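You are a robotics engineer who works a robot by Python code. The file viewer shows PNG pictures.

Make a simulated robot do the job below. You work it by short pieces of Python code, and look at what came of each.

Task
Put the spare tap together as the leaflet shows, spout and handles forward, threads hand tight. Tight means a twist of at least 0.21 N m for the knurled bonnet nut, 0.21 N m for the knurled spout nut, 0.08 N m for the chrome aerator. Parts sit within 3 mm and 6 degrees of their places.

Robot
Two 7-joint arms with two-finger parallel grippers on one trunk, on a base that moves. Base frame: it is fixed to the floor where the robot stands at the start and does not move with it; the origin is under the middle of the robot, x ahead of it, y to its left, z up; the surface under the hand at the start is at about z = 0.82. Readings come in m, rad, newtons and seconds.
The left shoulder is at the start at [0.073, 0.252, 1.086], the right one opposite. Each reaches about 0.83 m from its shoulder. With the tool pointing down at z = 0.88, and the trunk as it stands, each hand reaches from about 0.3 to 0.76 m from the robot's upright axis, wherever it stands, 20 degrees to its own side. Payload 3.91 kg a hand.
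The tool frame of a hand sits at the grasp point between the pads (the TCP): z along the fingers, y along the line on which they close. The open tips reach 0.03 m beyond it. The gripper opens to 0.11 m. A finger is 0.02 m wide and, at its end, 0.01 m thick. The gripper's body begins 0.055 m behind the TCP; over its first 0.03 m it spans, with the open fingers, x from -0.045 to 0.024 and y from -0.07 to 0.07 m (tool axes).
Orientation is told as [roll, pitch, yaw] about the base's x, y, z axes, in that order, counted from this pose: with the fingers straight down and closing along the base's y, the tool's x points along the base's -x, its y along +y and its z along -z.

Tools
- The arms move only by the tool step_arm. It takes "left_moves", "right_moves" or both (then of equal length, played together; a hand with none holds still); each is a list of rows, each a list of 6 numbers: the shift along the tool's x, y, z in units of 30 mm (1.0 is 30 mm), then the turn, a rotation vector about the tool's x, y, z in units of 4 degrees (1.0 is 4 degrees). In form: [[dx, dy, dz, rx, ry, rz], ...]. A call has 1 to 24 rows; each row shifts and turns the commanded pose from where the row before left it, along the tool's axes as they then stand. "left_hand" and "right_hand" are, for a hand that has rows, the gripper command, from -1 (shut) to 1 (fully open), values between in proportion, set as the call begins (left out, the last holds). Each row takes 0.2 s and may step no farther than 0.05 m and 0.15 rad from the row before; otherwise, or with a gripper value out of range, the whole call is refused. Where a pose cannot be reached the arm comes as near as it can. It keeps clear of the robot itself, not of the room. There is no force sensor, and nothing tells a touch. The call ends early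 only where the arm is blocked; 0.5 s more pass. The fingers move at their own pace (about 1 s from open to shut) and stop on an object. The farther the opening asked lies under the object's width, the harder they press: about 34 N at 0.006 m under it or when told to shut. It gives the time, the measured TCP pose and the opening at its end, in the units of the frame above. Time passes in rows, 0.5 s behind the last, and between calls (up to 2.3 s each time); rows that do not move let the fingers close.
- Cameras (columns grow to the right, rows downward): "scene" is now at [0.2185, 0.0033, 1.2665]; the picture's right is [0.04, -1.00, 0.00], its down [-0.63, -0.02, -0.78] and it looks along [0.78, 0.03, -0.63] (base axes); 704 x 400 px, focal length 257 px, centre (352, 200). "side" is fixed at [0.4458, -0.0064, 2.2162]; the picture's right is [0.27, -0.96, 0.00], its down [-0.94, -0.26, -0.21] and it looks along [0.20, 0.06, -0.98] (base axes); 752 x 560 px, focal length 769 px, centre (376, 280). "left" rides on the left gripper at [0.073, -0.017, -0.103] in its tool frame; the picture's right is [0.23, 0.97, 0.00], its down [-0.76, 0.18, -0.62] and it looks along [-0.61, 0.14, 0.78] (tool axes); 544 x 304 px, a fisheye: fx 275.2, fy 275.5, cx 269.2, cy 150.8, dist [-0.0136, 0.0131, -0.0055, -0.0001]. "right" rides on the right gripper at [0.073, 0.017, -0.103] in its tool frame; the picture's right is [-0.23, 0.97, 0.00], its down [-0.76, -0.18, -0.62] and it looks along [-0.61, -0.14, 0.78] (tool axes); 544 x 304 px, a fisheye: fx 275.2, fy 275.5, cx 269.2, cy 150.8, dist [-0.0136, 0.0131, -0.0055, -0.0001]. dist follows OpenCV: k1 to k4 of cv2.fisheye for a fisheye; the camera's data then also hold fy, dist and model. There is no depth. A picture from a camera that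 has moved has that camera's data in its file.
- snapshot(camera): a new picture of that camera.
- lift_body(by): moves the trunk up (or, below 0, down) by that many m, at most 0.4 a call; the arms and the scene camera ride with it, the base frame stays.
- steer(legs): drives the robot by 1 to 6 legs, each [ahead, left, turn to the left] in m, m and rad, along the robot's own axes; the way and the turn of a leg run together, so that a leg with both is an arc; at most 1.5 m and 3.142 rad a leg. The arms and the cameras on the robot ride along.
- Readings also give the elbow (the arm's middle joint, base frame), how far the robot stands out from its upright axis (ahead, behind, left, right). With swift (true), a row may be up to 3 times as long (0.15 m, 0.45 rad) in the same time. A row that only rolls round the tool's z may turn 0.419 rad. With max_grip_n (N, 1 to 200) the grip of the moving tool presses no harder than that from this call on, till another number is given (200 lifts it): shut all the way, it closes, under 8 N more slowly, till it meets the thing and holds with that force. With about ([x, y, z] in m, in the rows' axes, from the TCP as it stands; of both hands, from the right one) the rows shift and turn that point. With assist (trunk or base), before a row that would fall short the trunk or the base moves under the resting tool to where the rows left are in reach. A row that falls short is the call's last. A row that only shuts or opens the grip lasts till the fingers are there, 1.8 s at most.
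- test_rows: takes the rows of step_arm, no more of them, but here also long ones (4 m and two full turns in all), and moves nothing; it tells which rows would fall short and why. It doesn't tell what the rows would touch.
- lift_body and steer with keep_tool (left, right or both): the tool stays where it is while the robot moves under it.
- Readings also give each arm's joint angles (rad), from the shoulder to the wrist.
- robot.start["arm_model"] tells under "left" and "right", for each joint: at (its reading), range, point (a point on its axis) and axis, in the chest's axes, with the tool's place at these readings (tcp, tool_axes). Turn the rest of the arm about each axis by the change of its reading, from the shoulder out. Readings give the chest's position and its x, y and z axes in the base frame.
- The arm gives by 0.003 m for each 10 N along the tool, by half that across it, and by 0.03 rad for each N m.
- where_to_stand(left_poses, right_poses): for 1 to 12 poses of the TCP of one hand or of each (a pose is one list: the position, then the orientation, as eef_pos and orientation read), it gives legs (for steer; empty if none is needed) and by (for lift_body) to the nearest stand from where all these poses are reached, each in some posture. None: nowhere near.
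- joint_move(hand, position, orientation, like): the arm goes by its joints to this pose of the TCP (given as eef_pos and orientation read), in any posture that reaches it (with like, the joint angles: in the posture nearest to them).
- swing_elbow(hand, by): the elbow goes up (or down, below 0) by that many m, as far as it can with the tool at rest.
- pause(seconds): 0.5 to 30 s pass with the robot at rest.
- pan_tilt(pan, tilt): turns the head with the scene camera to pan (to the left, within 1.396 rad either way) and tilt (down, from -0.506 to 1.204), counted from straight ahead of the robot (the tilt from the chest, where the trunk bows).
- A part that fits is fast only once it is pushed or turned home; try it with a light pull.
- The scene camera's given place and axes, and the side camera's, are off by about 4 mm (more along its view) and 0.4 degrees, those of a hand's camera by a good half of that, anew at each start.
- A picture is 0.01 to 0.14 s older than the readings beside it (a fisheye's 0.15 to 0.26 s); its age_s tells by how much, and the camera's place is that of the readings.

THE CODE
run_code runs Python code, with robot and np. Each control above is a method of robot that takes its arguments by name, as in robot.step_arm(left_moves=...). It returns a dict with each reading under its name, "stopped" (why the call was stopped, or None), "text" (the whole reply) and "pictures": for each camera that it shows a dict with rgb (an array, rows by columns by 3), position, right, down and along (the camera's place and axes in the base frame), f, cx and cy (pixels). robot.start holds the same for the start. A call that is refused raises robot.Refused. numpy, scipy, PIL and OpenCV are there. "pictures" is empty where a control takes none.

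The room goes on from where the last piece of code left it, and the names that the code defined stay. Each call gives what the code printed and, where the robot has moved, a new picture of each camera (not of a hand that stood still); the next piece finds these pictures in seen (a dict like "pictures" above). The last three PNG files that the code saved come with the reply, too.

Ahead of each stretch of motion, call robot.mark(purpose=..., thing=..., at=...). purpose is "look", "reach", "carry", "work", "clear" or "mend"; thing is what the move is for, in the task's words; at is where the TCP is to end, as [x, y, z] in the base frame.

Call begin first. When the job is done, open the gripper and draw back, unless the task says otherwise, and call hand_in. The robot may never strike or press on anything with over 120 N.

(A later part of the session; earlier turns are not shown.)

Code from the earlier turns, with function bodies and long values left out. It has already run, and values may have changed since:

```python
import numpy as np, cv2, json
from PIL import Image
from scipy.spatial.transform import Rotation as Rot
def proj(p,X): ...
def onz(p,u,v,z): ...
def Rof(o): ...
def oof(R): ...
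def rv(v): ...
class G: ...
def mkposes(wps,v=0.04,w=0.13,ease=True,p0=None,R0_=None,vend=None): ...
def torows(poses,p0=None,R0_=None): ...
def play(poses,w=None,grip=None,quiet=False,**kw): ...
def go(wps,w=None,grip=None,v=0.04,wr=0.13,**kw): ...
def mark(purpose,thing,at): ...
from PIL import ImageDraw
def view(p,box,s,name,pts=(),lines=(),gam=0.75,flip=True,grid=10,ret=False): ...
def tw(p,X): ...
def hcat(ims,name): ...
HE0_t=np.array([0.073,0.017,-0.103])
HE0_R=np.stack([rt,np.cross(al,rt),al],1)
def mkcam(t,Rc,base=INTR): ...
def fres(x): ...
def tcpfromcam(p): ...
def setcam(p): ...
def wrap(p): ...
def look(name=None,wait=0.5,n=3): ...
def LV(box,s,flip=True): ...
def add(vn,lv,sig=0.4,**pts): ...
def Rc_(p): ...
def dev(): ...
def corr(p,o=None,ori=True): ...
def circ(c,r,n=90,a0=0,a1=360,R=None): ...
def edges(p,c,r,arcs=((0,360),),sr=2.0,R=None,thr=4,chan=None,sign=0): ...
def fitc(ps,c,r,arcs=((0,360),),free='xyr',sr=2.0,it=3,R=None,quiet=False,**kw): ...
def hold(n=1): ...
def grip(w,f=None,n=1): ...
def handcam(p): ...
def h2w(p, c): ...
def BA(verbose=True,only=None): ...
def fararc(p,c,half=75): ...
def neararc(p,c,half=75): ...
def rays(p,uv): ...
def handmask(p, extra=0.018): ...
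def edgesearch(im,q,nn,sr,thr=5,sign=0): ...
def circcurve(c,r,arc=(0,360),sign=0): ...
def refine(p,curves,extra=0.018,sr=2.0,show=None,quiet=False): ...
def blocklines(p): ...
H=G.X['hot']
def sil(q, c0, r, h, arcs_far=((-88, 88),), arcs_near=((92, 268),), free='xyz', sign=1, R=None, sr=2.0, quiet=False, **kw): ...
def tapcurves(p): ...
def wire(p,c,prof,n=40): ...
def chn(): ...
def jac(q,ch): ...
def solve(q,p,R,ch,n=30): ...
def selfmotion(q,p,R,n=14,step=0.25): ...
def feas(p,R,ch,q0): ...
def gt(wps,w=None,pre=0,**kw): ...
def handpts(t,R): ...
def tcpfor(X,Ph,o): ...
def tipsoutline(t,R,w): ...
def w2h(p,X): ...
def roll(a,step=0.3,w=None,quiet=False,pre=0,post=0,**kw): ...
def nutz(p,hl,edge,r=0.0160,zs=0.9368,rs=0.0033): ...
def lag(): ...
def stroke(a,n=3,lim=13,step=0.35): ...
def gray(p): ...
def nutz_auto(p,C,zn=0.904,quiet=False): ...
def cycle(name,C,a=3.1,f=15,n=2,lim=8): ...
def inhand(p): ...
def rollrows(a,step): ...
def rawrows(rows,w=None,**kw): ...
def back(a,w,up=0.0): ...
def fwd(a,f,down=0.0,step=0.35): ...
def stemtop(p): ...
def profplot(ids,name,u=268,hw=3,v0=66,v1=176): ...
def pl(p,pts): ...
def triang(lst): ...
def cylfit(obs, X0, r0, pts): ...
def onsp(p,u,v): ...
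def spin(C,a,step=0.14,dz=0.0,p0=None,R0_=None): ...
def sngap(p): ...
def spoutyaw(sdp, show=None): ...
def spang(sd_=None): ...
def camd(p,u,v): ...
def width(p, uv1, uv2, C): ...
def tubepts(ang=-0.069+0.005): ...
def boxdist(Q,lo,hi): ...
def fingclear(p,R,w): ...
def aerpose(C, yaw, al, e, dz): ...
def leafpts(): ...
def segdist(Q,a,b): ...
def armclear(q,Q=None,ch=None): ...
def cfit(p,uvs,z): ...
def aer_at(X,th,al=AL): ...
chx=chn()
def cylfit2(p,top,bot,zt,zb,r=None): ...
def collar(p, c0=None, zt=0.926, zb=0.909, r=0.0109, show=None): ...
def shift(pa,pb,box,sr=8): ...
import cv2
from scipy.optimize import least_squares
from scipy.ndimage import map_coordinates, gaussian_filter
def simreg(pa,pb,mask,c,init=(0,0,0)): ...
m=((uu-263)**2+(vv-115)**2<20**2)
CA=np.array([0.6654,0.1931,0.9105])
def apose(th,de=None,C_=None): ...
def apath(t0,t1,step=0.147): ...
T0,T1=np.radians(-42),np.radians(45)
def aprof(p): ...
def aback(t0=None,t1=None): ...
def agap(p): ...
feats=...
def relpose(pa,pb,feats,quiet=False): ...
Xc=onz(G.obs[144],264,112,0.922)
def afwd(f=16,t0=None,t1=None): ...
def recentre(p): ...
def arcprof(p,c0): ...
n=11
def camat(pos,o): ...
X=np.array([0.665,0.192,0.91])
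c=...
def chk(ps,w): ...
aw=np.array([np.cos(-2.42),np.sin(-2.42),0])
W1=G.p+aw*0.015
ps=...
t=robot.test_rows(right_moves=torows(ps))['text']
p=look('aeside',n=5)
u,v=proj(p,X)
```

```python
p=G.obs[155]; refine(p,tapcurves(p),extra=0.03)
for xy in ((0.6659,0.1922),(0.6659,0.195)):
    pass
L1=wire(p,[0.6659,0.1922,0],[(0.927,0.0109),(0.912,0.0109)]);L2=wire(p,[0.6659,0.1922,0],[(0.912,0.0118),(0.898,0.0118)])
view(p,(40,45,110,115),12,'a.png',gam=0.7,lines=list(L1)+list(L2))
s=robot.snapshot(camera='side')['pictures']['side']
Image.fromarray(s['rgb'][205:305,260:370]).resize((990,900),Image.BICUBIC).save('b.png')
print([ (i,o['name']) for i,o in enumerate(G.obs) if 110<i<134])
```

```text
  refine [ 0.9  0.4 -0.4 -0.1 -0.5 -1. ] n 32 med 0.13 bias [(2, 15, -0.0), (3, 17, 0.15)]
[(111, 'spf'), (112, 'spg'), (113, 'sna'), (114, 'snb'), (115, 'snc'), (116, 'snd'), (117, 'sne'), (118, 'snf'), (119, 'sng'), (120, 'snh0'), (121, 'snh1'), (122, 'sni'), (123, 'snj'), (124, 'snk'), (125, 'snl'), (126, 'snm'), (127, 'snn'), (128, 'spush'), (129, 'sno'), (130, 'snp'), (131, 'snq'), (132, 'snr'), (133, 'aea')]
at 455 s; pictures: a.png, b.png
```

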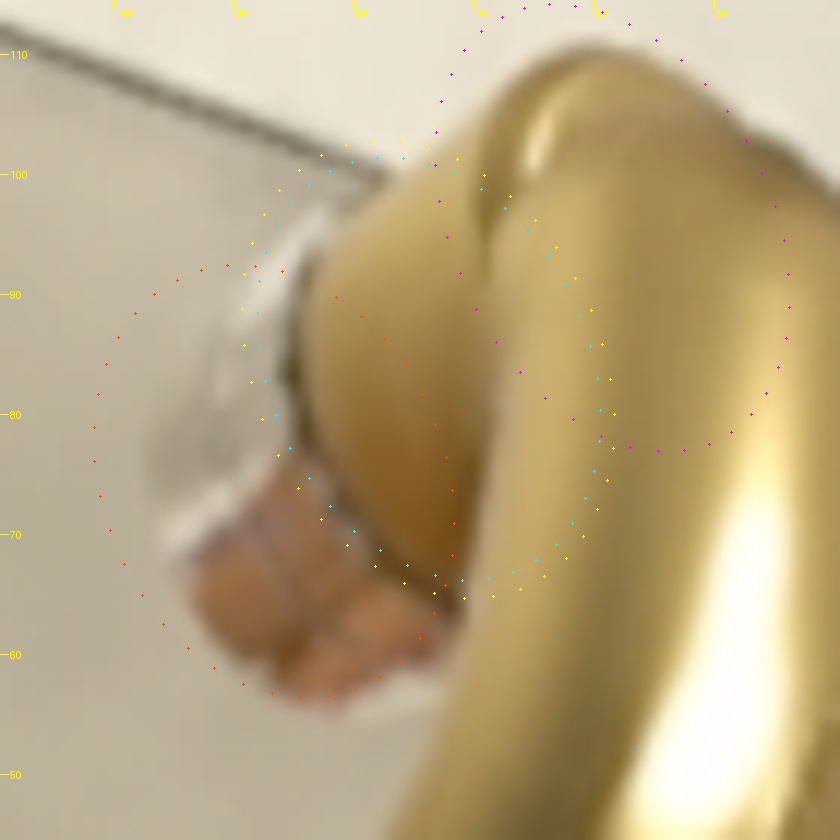

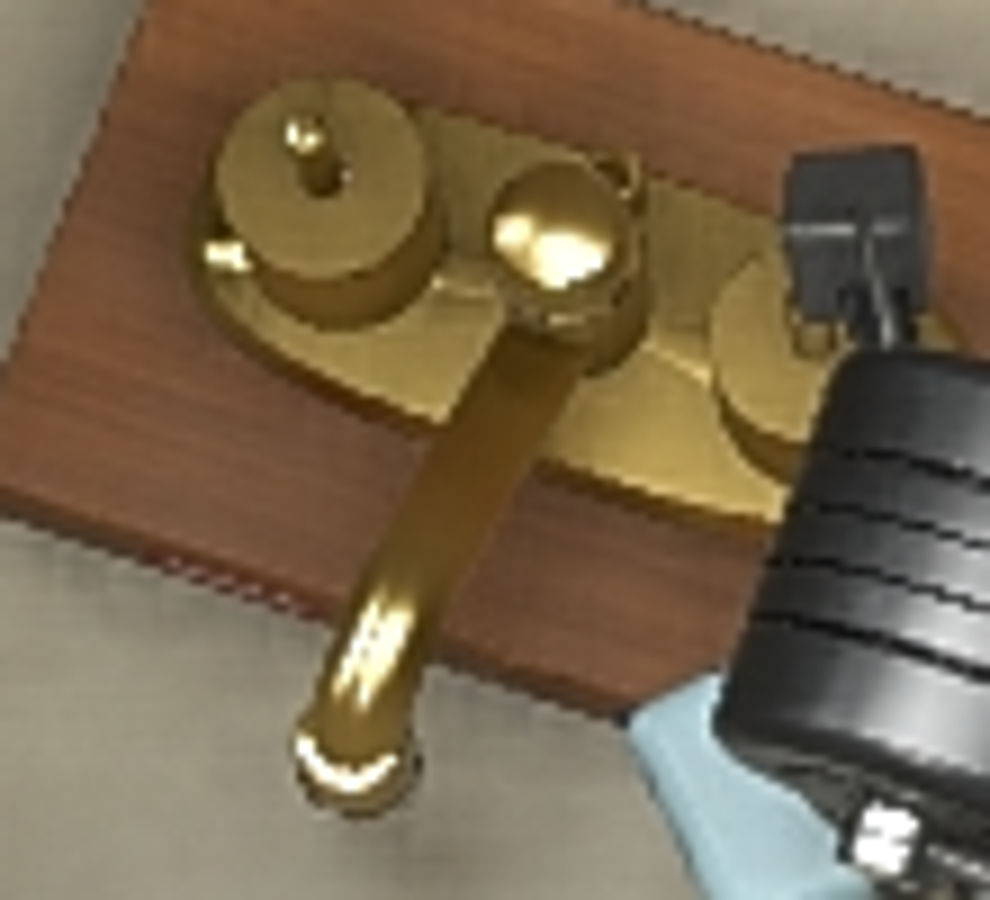

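```python
CA=CA+[0,-0.0008,0]
e45=apose(T1); W1=e45[0]+aw*0.015
ps=mkposes([((0.650,0.145,0.926),[0,0.04,-2.42]),(W1,[0,0.12,-2.42]),e45],v=0.022,w=0.08)
ps=ps+apath(T1,T0)
t=robot.test_rows(right_moves=torows(ps))['text']; assert 'every row' in t, t
mark('reach','chrome aerator',ps[-1][0])
play(ps,w=0.034)
p=look('ac0')
x,c=relpose(G.obs[144],p,feats)
s=simreg(G.obs[144],p,m,(264,112),tuple(proj(c,Xc)-[264,112])+(-2,))[0]
print('pred',(proj(c,Xc)-[264,112]).round(2),'seen',s[:3],'collar moved',((onz(c,264+s[0],112+s[1],0.922)-Xc)*1000).round(1))
hcat([view(G.obs[i],(218,64,308,144),6,None,ret=True) for i in (144,-1)],'a.png')
```

```text
t 459.6 pos [0.6559 0.2021 0.9315] ori [0.002, 0.259, 2.347] w 0.0338 | err mm [-0.3  0.4  3.2] mrad [-1.  2.  2.] 
   q [2.196, 0.848, -1.58, 1.689, -1.656, 1.829, 2.531] elb [0.652, -0.0685, 1.1021] chest [0.1092, 0.018, 1.091] 
obs 156 ac0 tcp [0.6543 0.2031 0.9301] ori [0.0012 0.2586 2.3485] dev mm [-1.9  1.4  1.8] w 0.0338
rel [ -0.1   0.9   1.1  -0.8   8.9 -39.2] res 0.95 8
pred [-0.27 -2.17] seen [-1.96  0.84 -2.75] collar moved [-0.   1.8  0. ]
at 460 s; pictures: scene, right, side, a.png
```

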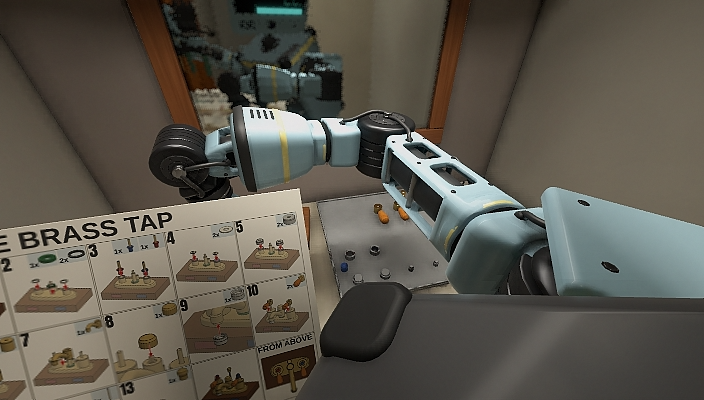

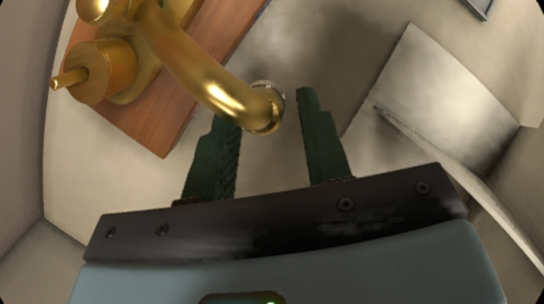

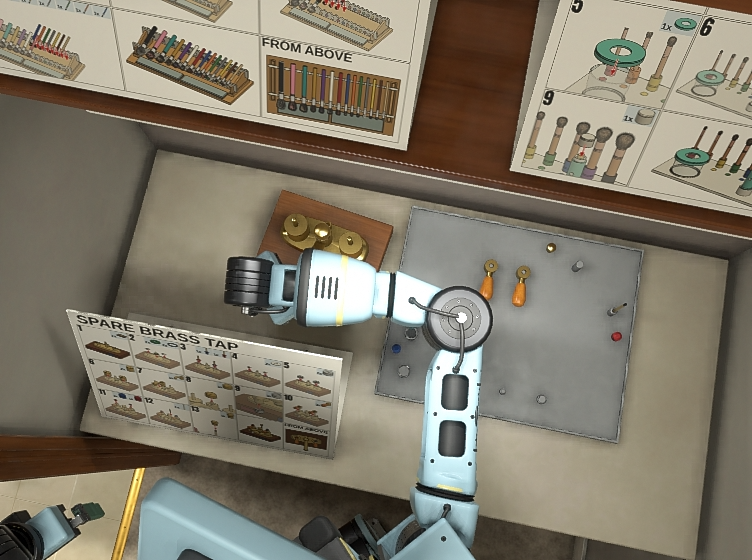

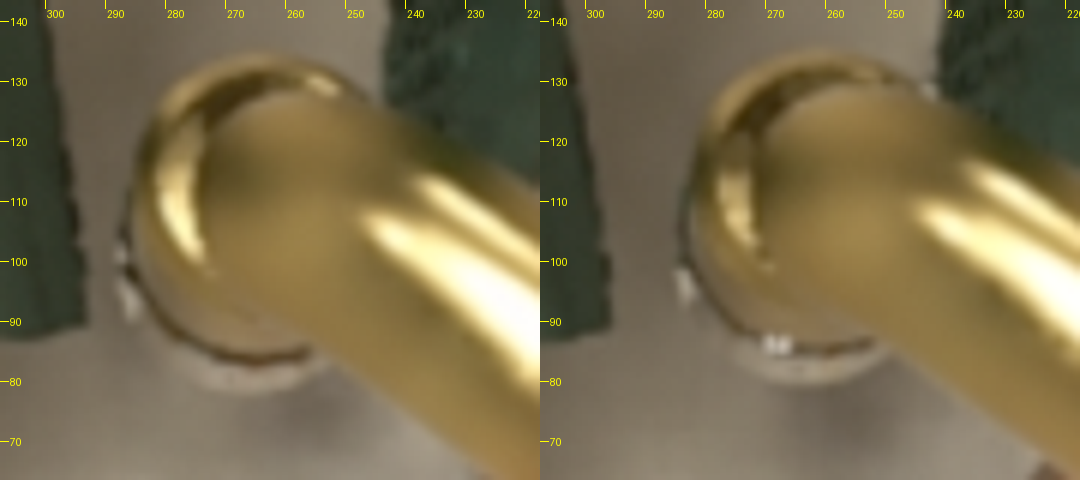

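```python
def afwd2(dy=0.0,f=18):
    global CA
    n=11
    a0=apose(T0); pre=[a0] if np.linalg.norm(a0[0]-G.p)>2e-4 else []
    ps=pre+[a0]+[apose(T0+(T1-T0)*k/n,C_=CA+[0,dy*min(1,k/5),0]) for k in range(1,n+1)]
    CA=CA+[0,dy,0]
    mark('work','chrome aerator',ps[-1][0])
    r=play(ps,w=0.0,grip=f,quiet=True); G.aturn+=87
    print('fwd tot',round(G.aturn),'w',r['right_width'],'err',((np.array(r['right_eef_pos'])-G.p)*1000).round(1),'lag',lag().round(0))
def where(p):
    x,c=relpose(G.obs[144],p,feats)
    s=simreg(G.obs[144],p,m,(264,112),tuple(proj(c,Xc)-[264,112])+(-2,))[0]
    print('   seen',s[:3],'collar moved',((onz(c,264+s[0],112+s[1],0.922)-Xc)*1000).round(1))
afwd2(-0.0012); where(aback())
afwd2(-0.0006); where(aback())
hcat([view(G.obs[i],(238,69,298,119),8,None,ret=True) for i in (-3,-2,-1)],'a.png')
```

```text
fwd tot 853 w 0.0234 err [-0.2  0.3  2.3] lag [ 1. -2.  6.]
   back err [-2.8 -0.1  5.2] lag [ 1. -4.  4.] j6 1.833 chz 1.0912
obs 157 ab853 tcp [0.6544 0.203  0.9309] ori [-0.0069  0.2596  2.3456] dev mm [-1.9  2.5  2.6] w 0.0313
    [ 79  78  78  78  79  77  81 107 120 123 114  83  54  68  87  92  90  89  86  79  73  74  75  76]
rel [ -1.1  -1.    1.2   0.4   1.1 -27.7] res 0.27 8
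   seen [-3.3  -0.04 -3.28] collar moved [-0.1 -0.1  0. ]
fwd tot 940 w 0.0224 err [-2.9 -0.1  3. ] lag [-2.  1.  5.]
   back err [-1.7 -1.   4.8] lag [-1.  3.  3.] j6 1.838 chz 1.0957
obs 158 ab940 tcp [0.6548 0.2015 0.9313] ori [0.0025 0.2571 2.35  ] dev mm [-1.4  1.6  3. ] w 0.0315
    [ 82  81  81  82  82  83  82  81  82  95 114 124 123 113  97  81  72  80  86  87  86  86  82  77]
rel [ -1.9  -1.5   1.8  -0.7   7.7 -25.6] res 0.82 8
   seen [-7.79  1.64 -3.58] collar moved [0.5 1.5 0. ]
at 473 s; pictures: scene, side, a.png
```

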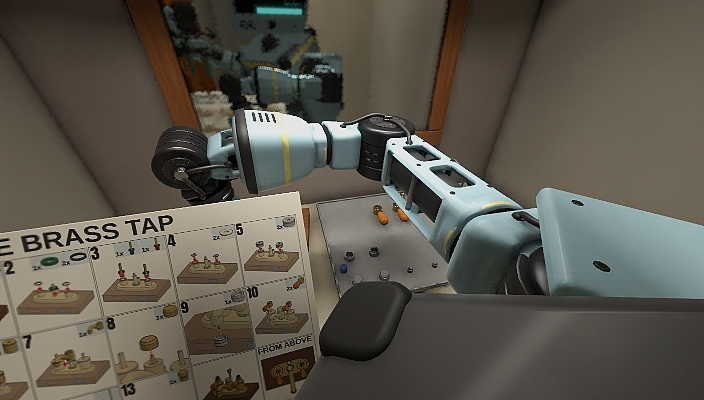

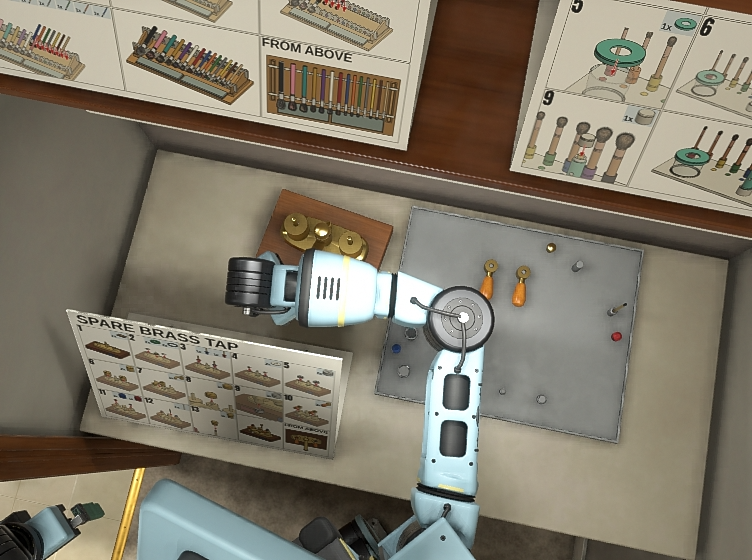

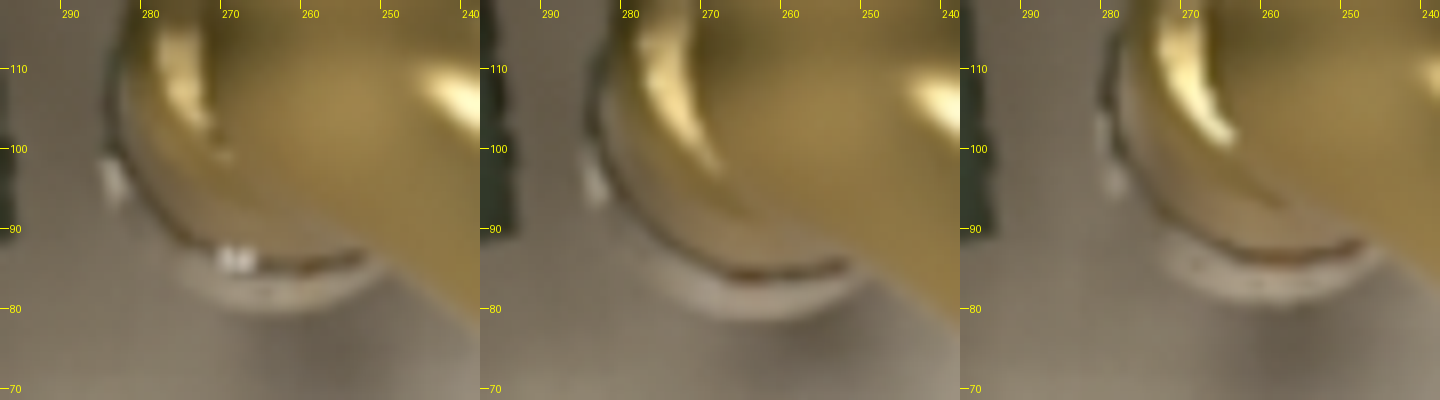

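```python
G.p=G.p+[-0.0016,-0.0015,0.0013]; DE=0.0006
afwd2(0.0); where(aback())
hcat([view(G.obs[i],(238,69,298,119),8,None,ret=True) for i in (-3,-2,-1)],'a.png')
```

```text
fwd tot 1027 w 0.023 err [-1.6  1.4  3.8] lag [-1. -1.  6.]
   back err [-1.   3.5  4.1] lag [0. 0. 8.] j6 1.841 chz 1.095
obs 159 ab1027 tcp [0.6558 0.2033 0.9304] ori [-0.      0.2613  2.3516] dev mm [-0.7  3.6  2. ] w 0.031
    [ 78  76  75  75  75  73  74  87 109 118 118 121  82  58  70  89  92  90  90  87  82  74  74  75]
rel [-1.8 -0.3  0.8 -4.3  1.7 26.6] res 0.67 8
   seen [-4.47  0.28 -2.65] collar moved [0.1 1.5 0. ]
at 479 s; pictures: scene, side, a.png
```

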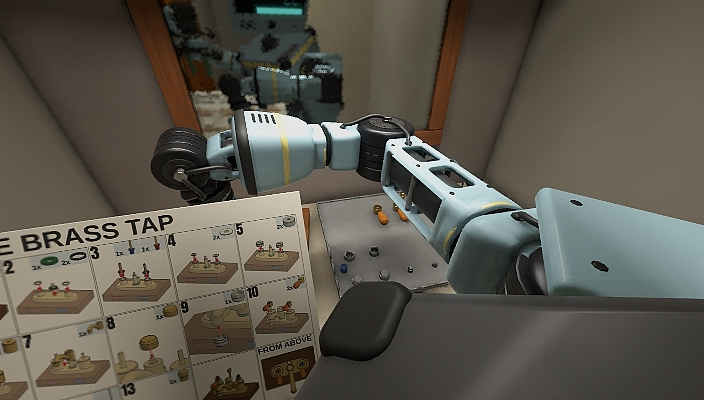

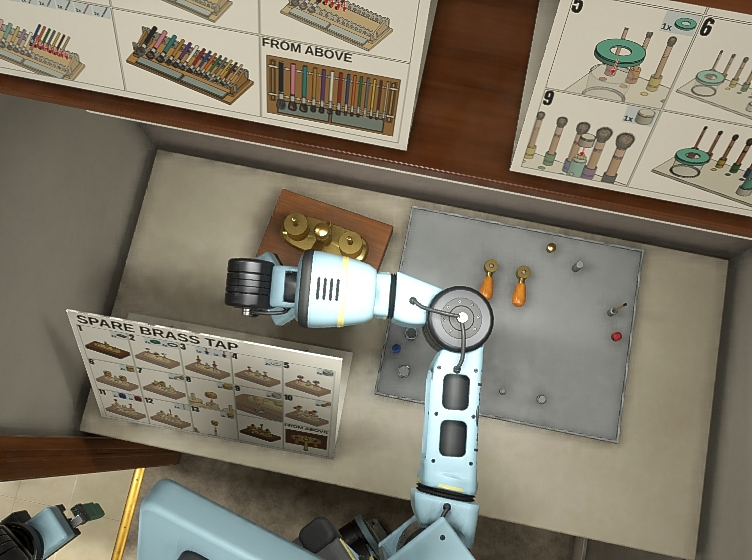

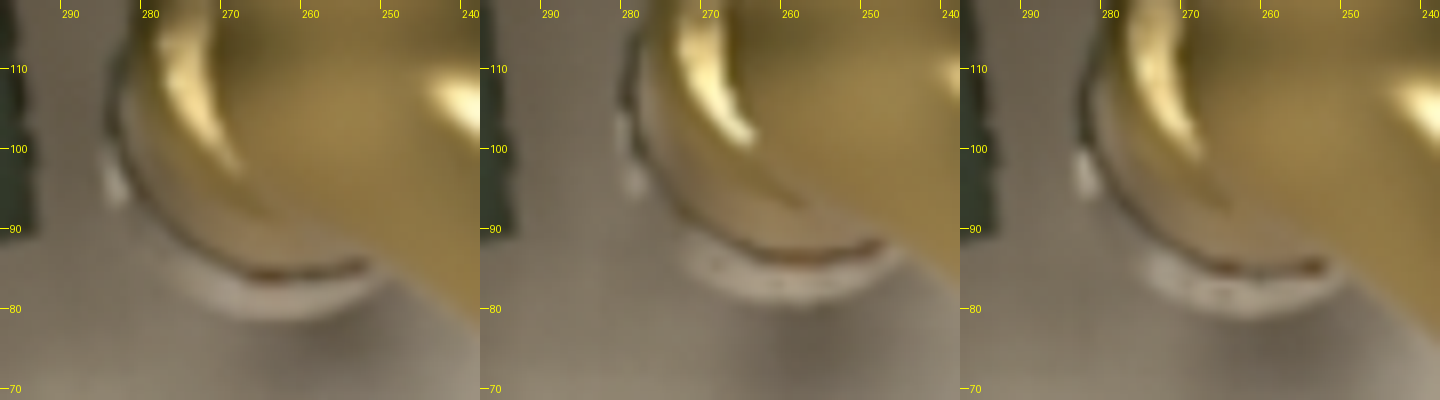

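```python
G.p=G.p+[-0.0015,0.0003,0.0008]; DE=0.0004; T1=np.radians(41)
afwd2(-0.0003,f=21)
pe=look('af1110',wait=0)
W1=G.p+aw*0.015
ps=hold(1)+mkposes([(W1,[0,0.12,-2.42]),((0.652,0.143,0.925),[0,0.04,-2.42]),((0.69,0.08,0.922),[0,0.05,-2.42])],v=0.022,w=0.08)
mark('clear','chrome aerator',ps[-1][0])
t=robot.test_rows(right_moves=torows(ps))['text']; assert 'every row' in t
play(ps,w=0.034)
p=look('aeside2',n=3)
hcat([view(G.obs[i],(45,48,105,112),12,None,ret=True,gam=0.8) for i in (155,-1)],'a.png')
print(spang())
```

```text
fwd tot 1114 w 0.0233 err [0.4 1.3 3. ] lag [-3. -2.  4.]
obs 160 af1110 tcp [0.6555 0.1845 0.9309] ori [ 0.006   0.261  -2.4828] dev mm [0.1 1.9 2.4] w 0.0233
t 484.2 pos [0.6896 0.0815 0.9257] ori [0.0, 0.051, -2.41] w 0.0343 | err mm [-0.4  1.5  3.7] mrad [ 1. -1. 10.] 
   q [2.089, 1.326, -1.484, 1.929, -1.583, 1.607, 0.785] elb [0.6364, -0.2303, 1.0928] chest [0.1075, 0.0169, 1.1011] 
obs 161 aeside2 tcp [0.6886 0.0815 0.9244] ori [ 0.0028  0.0491 -2.4133] dev mm [-1.4  1.5  2.4] w 0.0343
(np.float64(300.07), np.float64(287.79), np.float64(112.3))
at 485 s; pictures: scene, right, side, a.png
```

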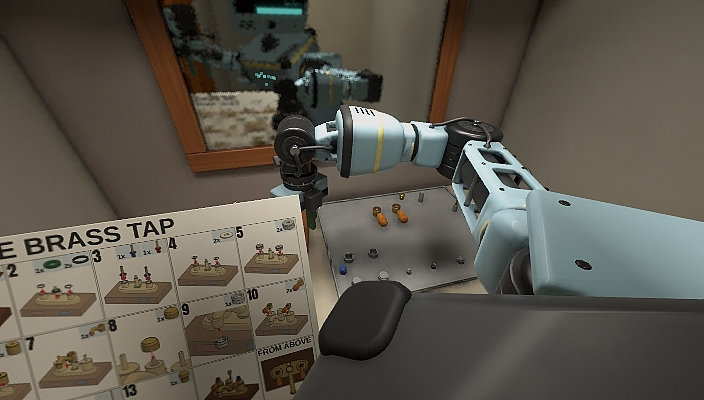

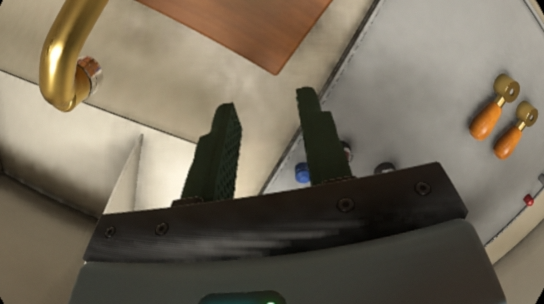

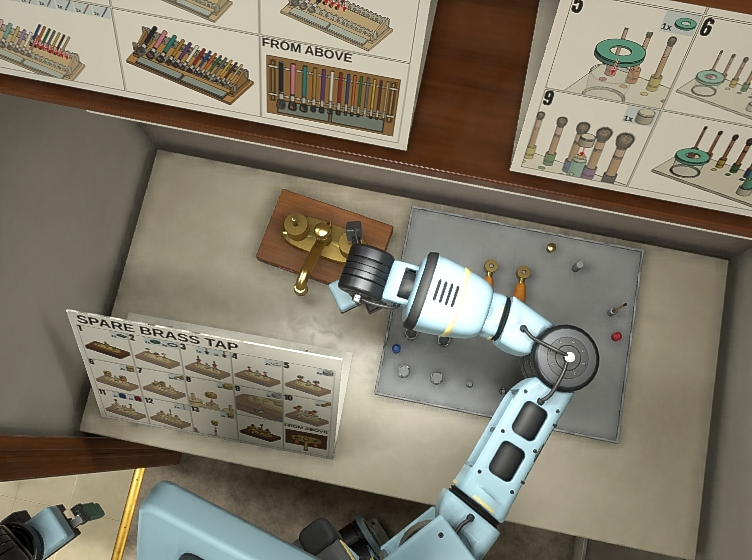

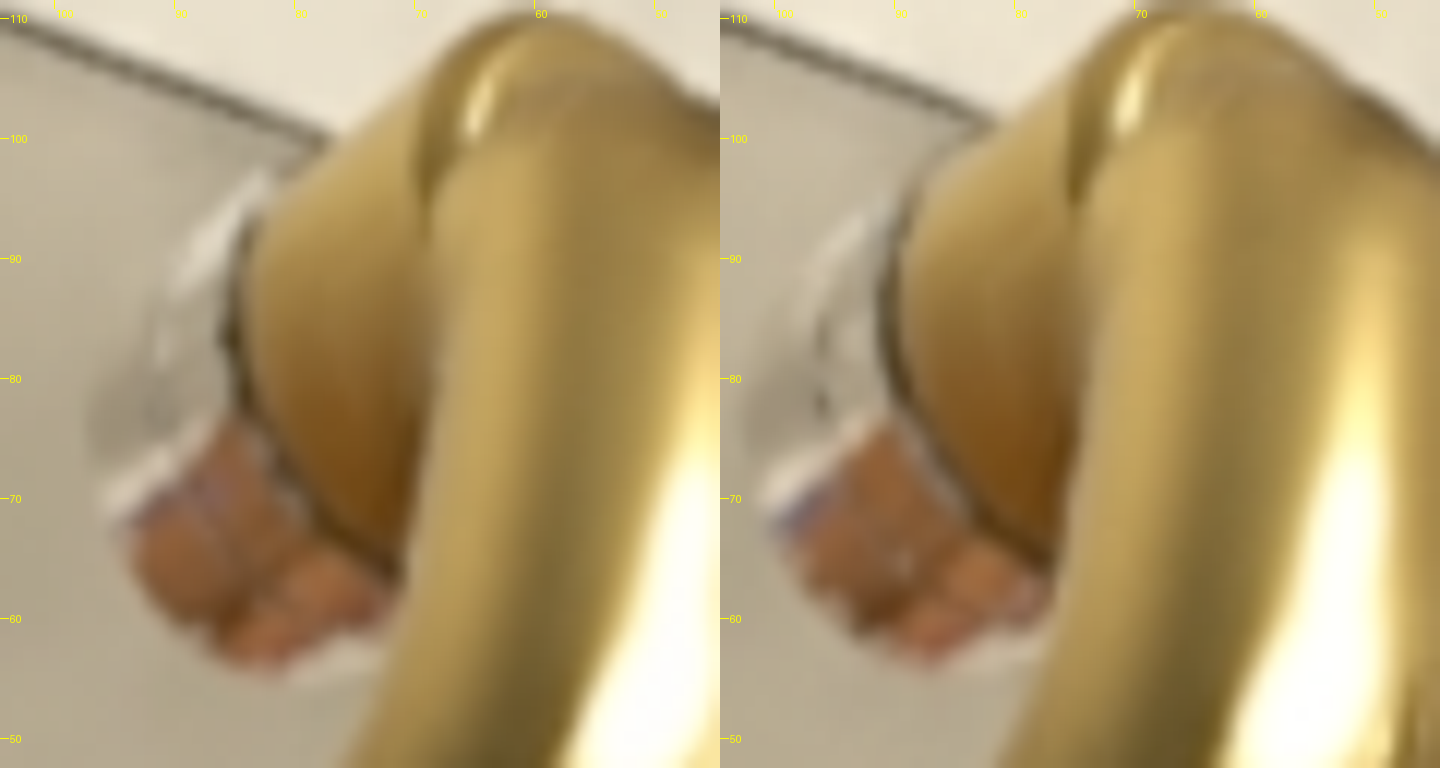

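```python
from matplotlib_free import * if False else None
```

```text
Traceback (most recent call last):
  File "code213", line 1
    from matplotlib_free import * if False else None
                                  ^^
SyntaxError: invalid syntax
at 485 s; pictures: none, as the robot has not moved
```

```python
def polymask(pts):
    mm=np.zeros((304,544),np.uint8); cv2.fillPoly(mm,[np.array(pts,np.int32)],1); return mm>0
def treg(pa,pb,mask,init):
    A=gaussian_filter(pa['rgb'].astype(float),(0.5,0.5,0));B=gaussian_filter(pb['rgb'].astype(float),(0.5,0.5,0))
    vv,uu=np.nonzero(mask)
    def res(x): return np.concatenate([map_coordinates(B[...,k],[vv+x[1],uu+x[0]],order=3)*x[2]-A[vv,uu,k] for k in range(3)])
    r=least_squares(res,list(init)+[1.0],loss='soft_l1',f_scale=4,x_scale=[1,1,0.01]); return r.x[:2].round(2),np.sqrt(np.mean(r.fun**2)).round(1)
pa,pb=G.obs[155],G.obs[161]
mtop=polymask([(80,99),(72,110),(60,114),(50,108),(55,100),(70,92),(76,94)])
mcol=polymask([(85,92),(85,80),(79,69),(73,65),(73,70),(80,80),(81,92)])
mbot=polymask([(99,70),(94,60),(85,53),(78,54),(80,59),(87,61),(93,70)])
for nme,mm in (('collar top',mtop),('collar bottom edge',mcol),('aerator bottom',mbot)): print(nme,treg(pa,pb,mm,(5,1)))
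ax=proj(pa,[0.666,0.193,0.904])-proj(pa,[0.666,0.193,0.905]); print('1 mm down =',ax)
# profiles along the axis direction
def axprof(p,c):
    u=ax/np.linalg.norm(ax); nrm=np.array([-u[1],u[0]]); s=np.arange(-22,24,0.25)
    return np.mean([[map_coordinates(p['rgb'][...,k].astype(float),[(c+u*s[:,None]+nrm*o)[:,1],(c+u*s[:,None]+nrm*o)[:,0]],order=3) for k in range(3)] for o in (-2,-1,0,1,2)],0),s
d=treg(pa,pb,mtop,(5,1))[0]
img=Image.new('RGB',(1100,500),'white');dr=ImageDraw.Draw(img)
for p_,c_,col in ((pa,np.array([79.,70.]),'red'),(pb,np.array([79.,70.])+d,'blue')):
    pr,s=axprof(p_,c_)
    for k in (0,2): dr.line([(550+x*23,490-y*2.2) for x,y in zip(s,pr[k])],fill=col,width=2 if k==0 else 1)
for x in range(-22,24,2): dr.line([550+x*23,490,550+x*23,500],fill='black');dr.text((550+x*23,478),str(x),fill='black')
img.save('a.png')
```

```text
collar top (array([5.53, 1.12]), np.float64(8.1))
collar bottom edge (array([5.53, 1.32]), np.float64(4.0))
aerator bottom (array([4.97, 0.72]), np.float64(7.2))
1 mm down = [ 0.9209 -0.6652]
at 485 s; pictures: a.png
```

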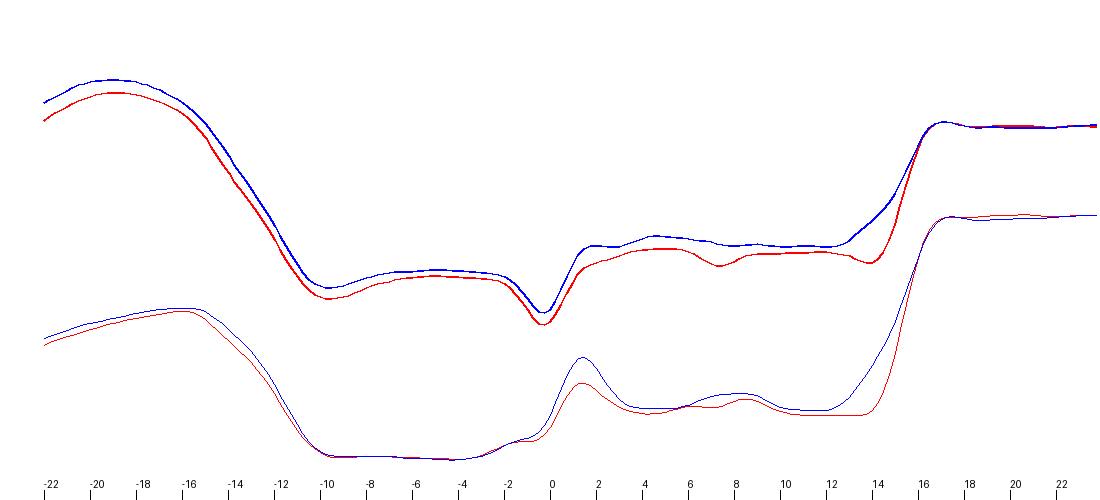

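```python
G.p=G.p+[-0.0003,0.0012,0.0015]
G.R=Rot.from_rotvec([0,0,0.005]).as_matrix()@G.R
h1=np.array([0.8126,-0.1213,0.845]); h2=np.array([0.8167,-0.1806,0.845])
tgt=np.array([h1[0]-0.002,h1[1],0.905])
mark('reach','orange handle',tgt)
gt([((0.745,-0.03,0.925),[0,0.02,-1.2]),(tgt,[0,0,0.07])],w=0.04,wr=0.145)
p=look('h1a')
u,v=proj(p,h1)
view(p,(u-70,v-100,u+70,v+45),6,'a.png')
```

```text
t 488.7 pos [ 0.813  -0.1198  0.9077] ori [0.0, 0.002, 0.07] w 0.04 | err mm [2.4 1.5 2.7] mrad [-0.  2. -0.] 
   q [1.927, 1.665, -1.377, 1.58, -1.553, 1.587, -2.381] elb [0.5806, -0.326, 1.091] chest [0.1094, 0.0186, 1.0967] 
obs 162 h1a tcp [ 0.8114 -0.119   0.9065] ori [-0.001   0.0002  0.0686] dev mm [0.8 2.3 1.5] w 0.04
at 489 s; pictures: scene, right, side, a.png
```

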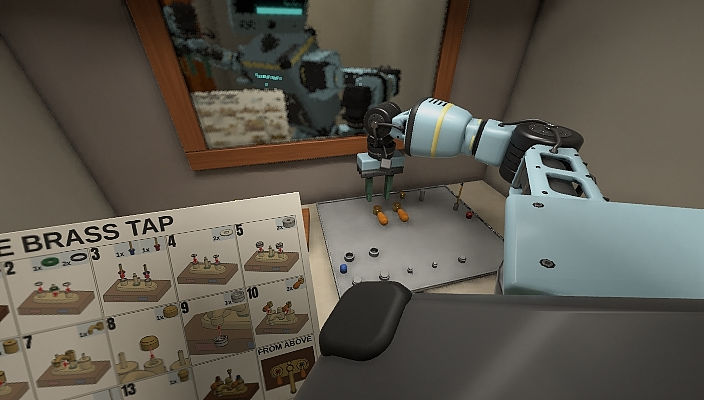

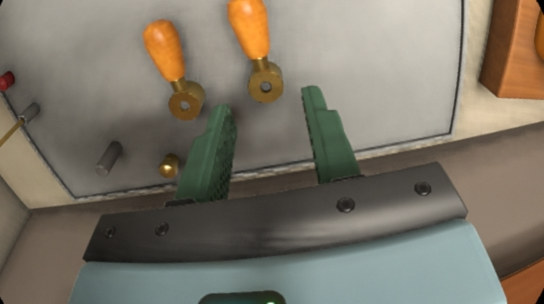

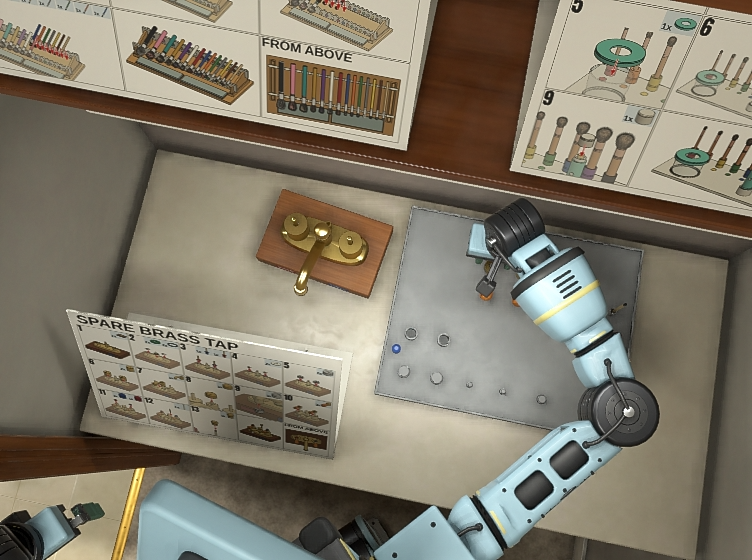

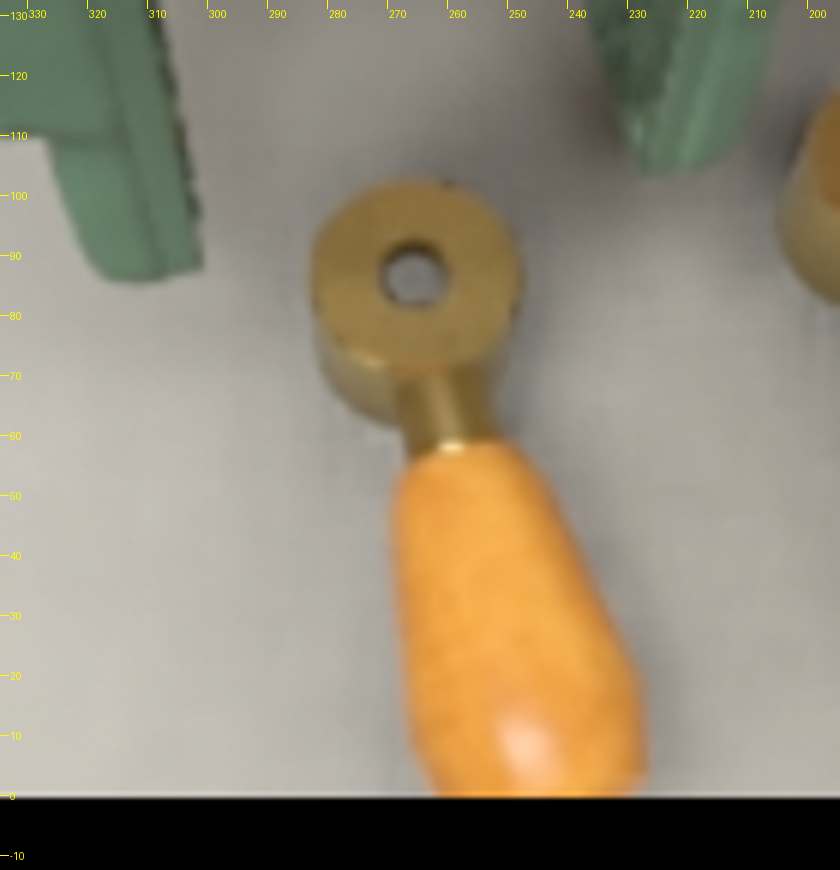

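```python
hcat([view(G.obs[161],(465,65,544,165),7,None,ret=True),view(G.obs[162],(135,10,215,130),6,None,ret=True)],'a.png')
```

```text
at 489 s; pictures: a.png
```

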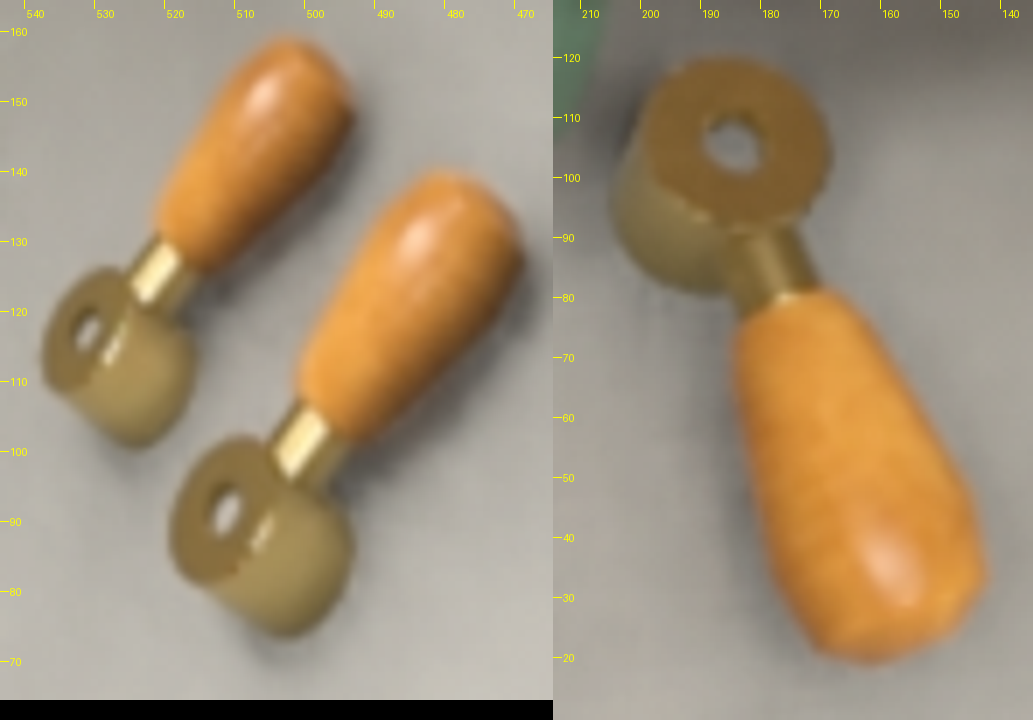

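```python
pa,pb=G.obs[161],G.obs[162]
X1,e=triang([(pa,511.6,91.8),(pb,265.4,87.2)]);print(X1,e)
X2,e=triang([(pa,531.2,117.4),(pb,184.2,105.8)]);print(X2,e)
c1,r1=fitc(pb,X1,0.012,arcs=((-140,140),),free='xyr')
c2,r2=fitc(pb,X2,0.012,arcs=((-140,60),),free='xyr')
fitc(pb,c1,0.004,free='xyr')
# bottoms
for z in (0.826,0.828,0.83): pass
hcat([view(pb,(235,45,295,110),9,None,ret=True,lines=wire(pb,c1,[(c1[2],r1),(0.8265,r1)])),view(pb,(135,10,215,130),6,None,ret=True,lines=wire(pb,c2,[(c2[2],r2),(0.8265,r2)])+[proj(pb,[[c2[0]-d*np.cos(0.07),c2[1]-d*np.sin(0.07),0.840] for d in np.arange(0,0.08,0.004)])])],'a.png')
```

```text
[ 0.8103 -0.1203  0.8475] [np.float64(0.59), np.float64(0.59)]
[ 0.814  -0.1787  0.8479] [np.float64(0.3), np.float64(0.3)]
  circle [ 0.8104 -0.1204  0.8475] dia 23.80 n 68 med 0.14
  circle [ 0.8142 -0.1792  0.8479] dia 23.68 n 50 med 0.09
  circle [ 0.81   -0.121   0.8475] dia 6.56 n 83 med 0.20
at 489 s; pictures: a.png
```

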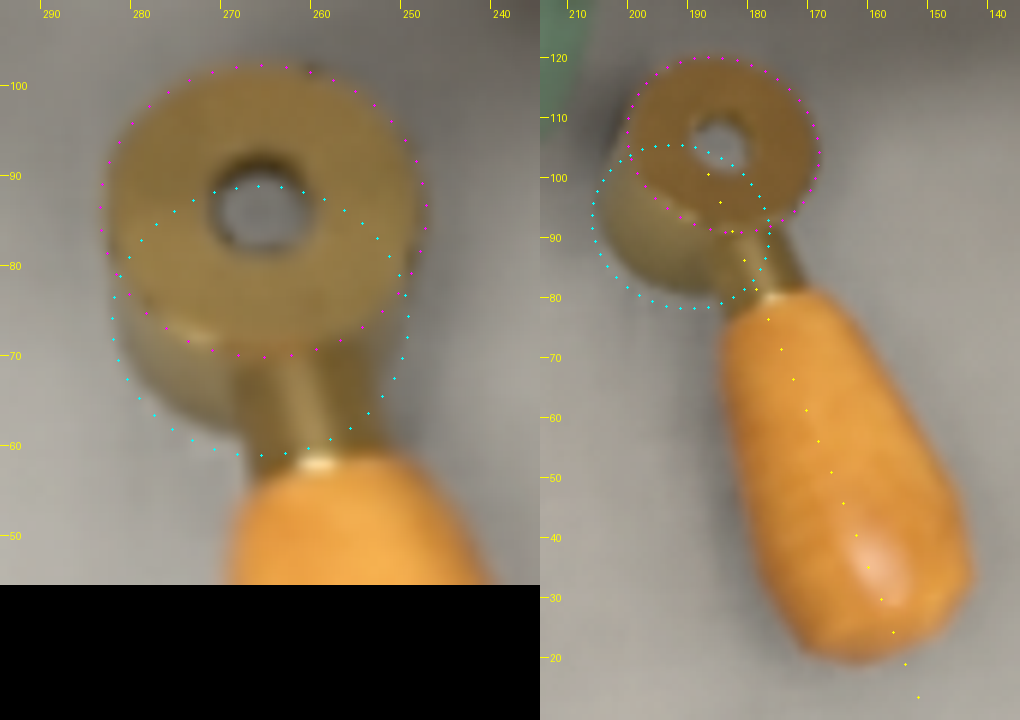

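```python
dev=pb['t']-pb['cp']; print(dev)
G.p=G.p+dev*[1,0.8,0.8]
h2=np.array([0.8142,-0.1792,0.8479])
tgt=np.array([0.8104,-0.1204,0.863])
mark('reach','orange handle',tgt)
go([(tgt,[0,0,0.07])],v=0.02)
grip(0.0,22)
p=look('h1b',wait=0)
hc=handcam(p)
ch,rh=fitc(hc,[0,0,-0.0155],0.0119,arcs=((-50,50),(140,220)),free='xy')
print(fitc(hc,ch,0.004,free='xyr'))
view(p,(215,20,315,170),6,'a.png',lines=wire(hc,ch,[(ch[2],0.0119),(ch[2],0.004)]))
```

```text
[0.0008 0.0023 0.0015]
t 490.3 pos [ 0.8117 -0.1208  0.8627] ori [0.0, 0.001, 0.07] w 0.04 | err mm [ 1.3 -0.4 -0.3] mrad [-0.  1.  0.] 
   q [1.85, 1.66, -1.438, 1.576, -1.548, 1.449, -2.379] elb [0.5828, -0.326, 1.0902] chest [0.1094, 0.0186, 1.0967] 
t 491.4 pos [ 0.8117 -0.121   0.8629] ori [0.0, -0.001, 0.07] w 0.0233 | err mm [ 1.3 -0.6 -0.1] mrad [ 0. -1.  0.] 
   q [1.85, 1.662, -1.438, 1.578, -1.548, 1.449, -2.379] elb [0.584, -0.325, 1.0913] chest [0.1094, 0.0186, 1.0967] 
obs 163 h1b tcp [ 0.8115 -0.1205  0.8615] ori [0.0017 0.0007 0.0692] dev mm [ 1.1 -0.1 -1.5] w 0.0233
  circle [-0.0006 -0.0003 -0.0155] dia 23.80 n 33 med 0.17
  circle [-0.001  -0.     -0.0155] dia 7.34 n 72 med 0.22
(array([-0.001 , -0.    , -0.0155]), np.float64(0.0036714425367028397))
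at 491 s; pictures: scene, right, side, a.png
```

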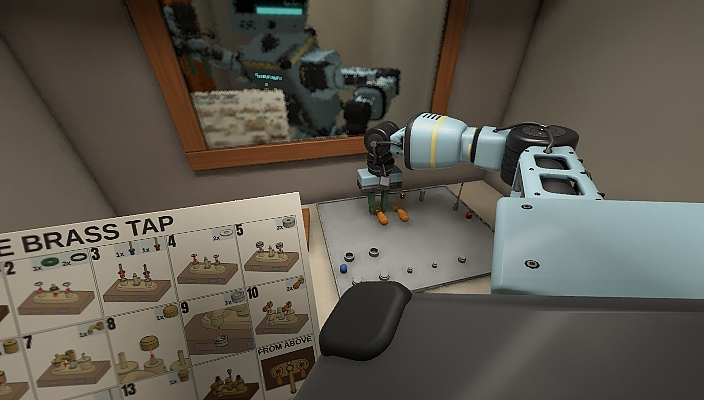

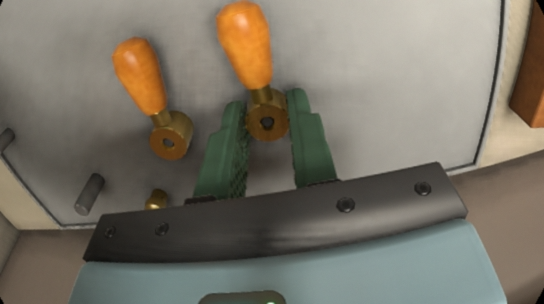

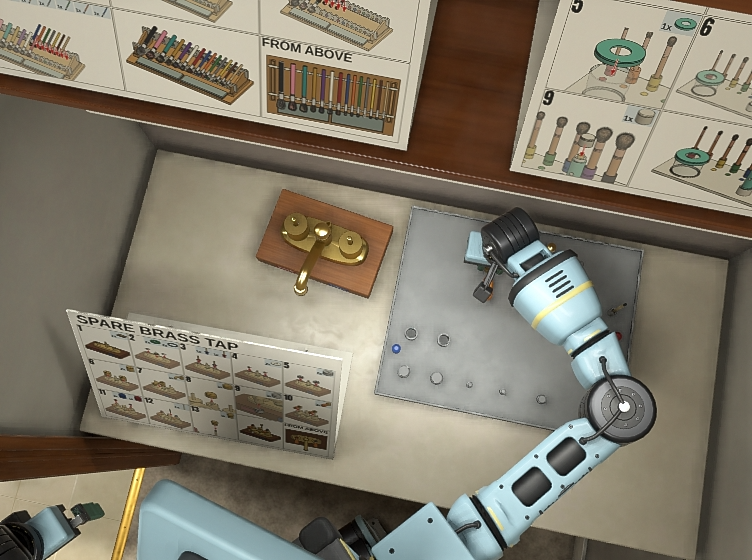

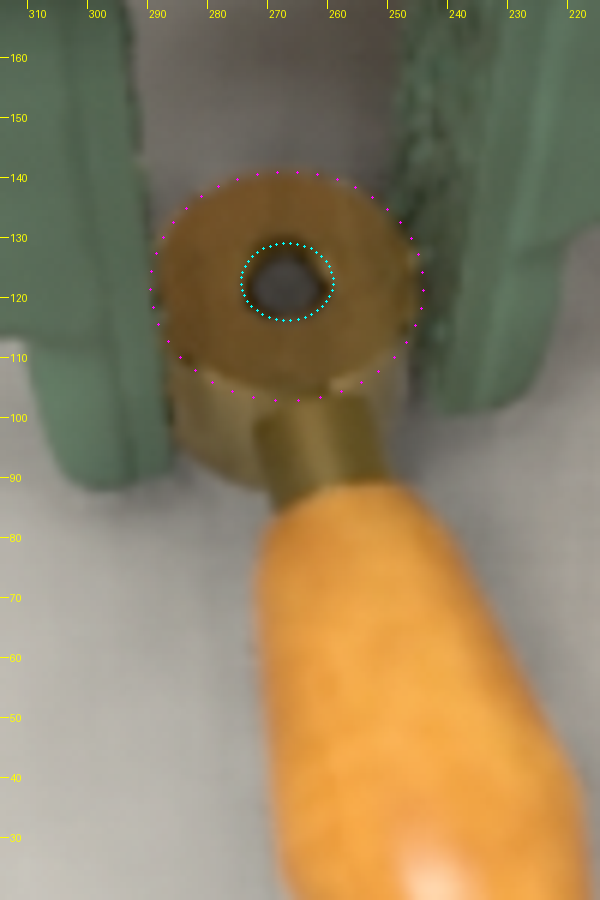

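```python
pc=G.obs[163]; hc=handcam(pc)
for D in (0.0235,0.024):
    c,r=fitc(hc,[-0.0005,0,-0.017],D/2,arcs=((-140,150),),free='xyz')
print('h1 in 162 (world, D=24)'); fitc(pb,c1,0.012,arcs=((-140,150),),free='xyz')
print('h2 in 162, 163');fitc(pb,h2,0.012,arcs=((-140,60),),free='xyz'); fitc(pc,h2,0.012,arcs=((-140,60),),free='xyz')
print('joint'); cj,rj=fitc([pb,pc,pa],h2,0.012,arcs=((-140,60),),free='xyzr')
cb,_=fitc(hc,[c[0],c[1],c[2]-0.017],0.012,arcs=((105,160),),free='z')
view(pc,(235,75,300,150),12,'a.png',gam=0.6,lines=wire(hc,c,[(c[2],0.012),(cb[2],0.012),(c[2],0.004)],60))
```

```text
  circle [-0.0012  0.0002 -0.0145] dia 23.50 n 60 med 0.26
  circle [ 0.0004 -0.0002 -0.017 ] dia 24.00 n 61 med 0.27
h1 in 162 (world, D=24)
  circle [ 0.8109 -0.1205  0.8463] dia 24.00 n 69 med 0.16
h2 in 162, 163
  circle [ 0.8153 -0.1802  0.8457] dia 24.00 n 50 med 0.09
  circle [ 0.8173 -0.1816  0.843 ] dia 24.00 n 50 med 0.11
joint
  circle [ 0.8138 -0.1785  0.8482] dia 23.20 n 150 med 0.21
  circle [ 0.0004 -0.0002 -0.0351] dia 24.00 n 13 med 0.10
at 491 s; pictures: a.png
```

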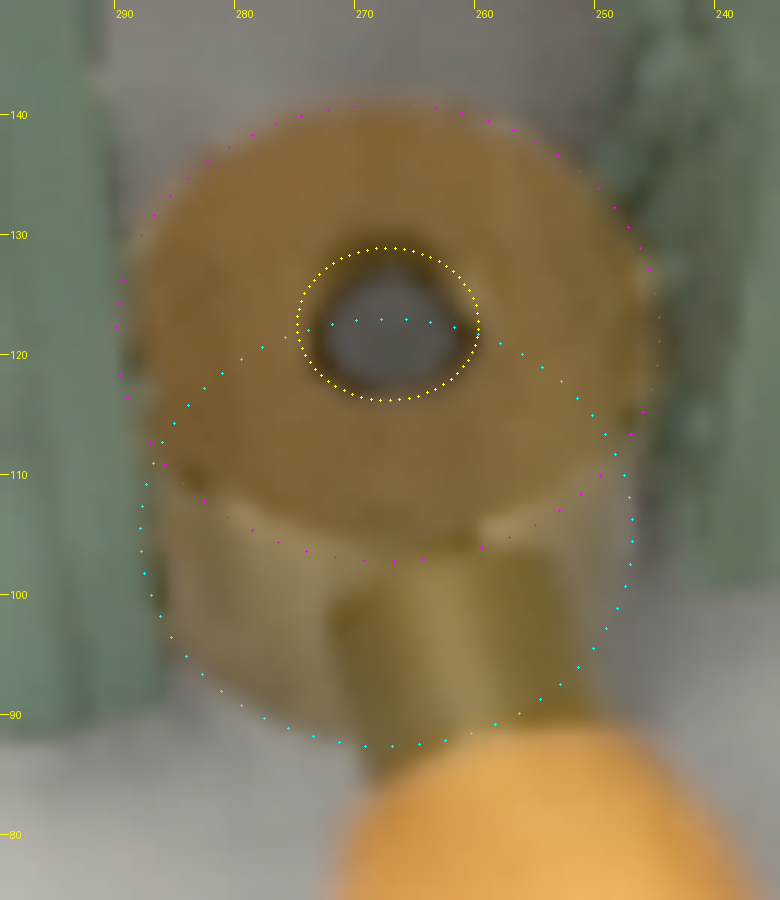

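```python
ph=np.array([0.0004,-0.0001,-0.0355]); YT=-0.069
hov=tcpfor([H[0],H[1],0.9375+0.005],ph,[0,0,YT]); print(hov)
mark('carry','orange handle',hov)
p0=G.p.copy()
gt([(p0+[0,0,0.012],None),(p0+[0,0,0.03],None),((0.80,-0.06,0.965),[0,0,0.04]),((0.785,0.08,0.998),[0,0,-0.02]),((0.779,0.20,0.997),[0,0,YT]),(hov+[0,-0.002,0.008],[0,0,YT]),(hov,[0,0,YT])],v=0.035)
p=look('h1c'); refine(p,tapcurves(p),extra=0.03)
hc=handcam(p); fitc(hc,[0.0004,0,-0.017],0.012,arcs=((-140,150),),free='xy')
print('hole bottom',h2w(p,ph),'stem',H)
view(p,(215,0,315,150),6,'a.png',gam=0.7,lines=wire(hc,ph,[(-0.017,0.012),(-0.0355,0.012),(-0.0355,0.004)])+wire(p,H,[(0.9375,0.0037),(0.908,0.0037),(0.908,0.0207)]))
```

```text
[0.7773 0.2359 0.978 ]
t 494.6 pos [0.778  0.2351 0.9773] ori [0.003, -0.004, -0.063] w 0.0233 | err mm [ 0.7 -0.8 -0.7] mrad [ 3. -4.  6.] 
   q [2.084, 0.731, -1.262, 1.04, -1.738, 1.815, -1.878] elb [0.6414, -0.0353, 1.0947] chest [0.108, 0.0165, 1.1027] 
obs 164 h1c tcp [0.776  0.2345 0.9768] ori [ 0.0038 -0.0029 -0.0626] dev mm [-1.3 -1.4 -1.2] w 0.0233
  refine [ 0.4  0.1 -0.3 -0.  -0.6  1. ] n 77 med 0.15 bias [(0, 31, 0.08), (1, 11, -0.28), (2, 28, 0.01), (3, 7, 0.82)]
  circle [ 0.0004 -0.     -0.017 ] dia 24.00 n 65 med 0.36
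hole bottom [0.777  0.2346 0.9411] stem [0.7777 0.2358 0.8928]
at 495 s; pictures: scene, right, side, a.png
```

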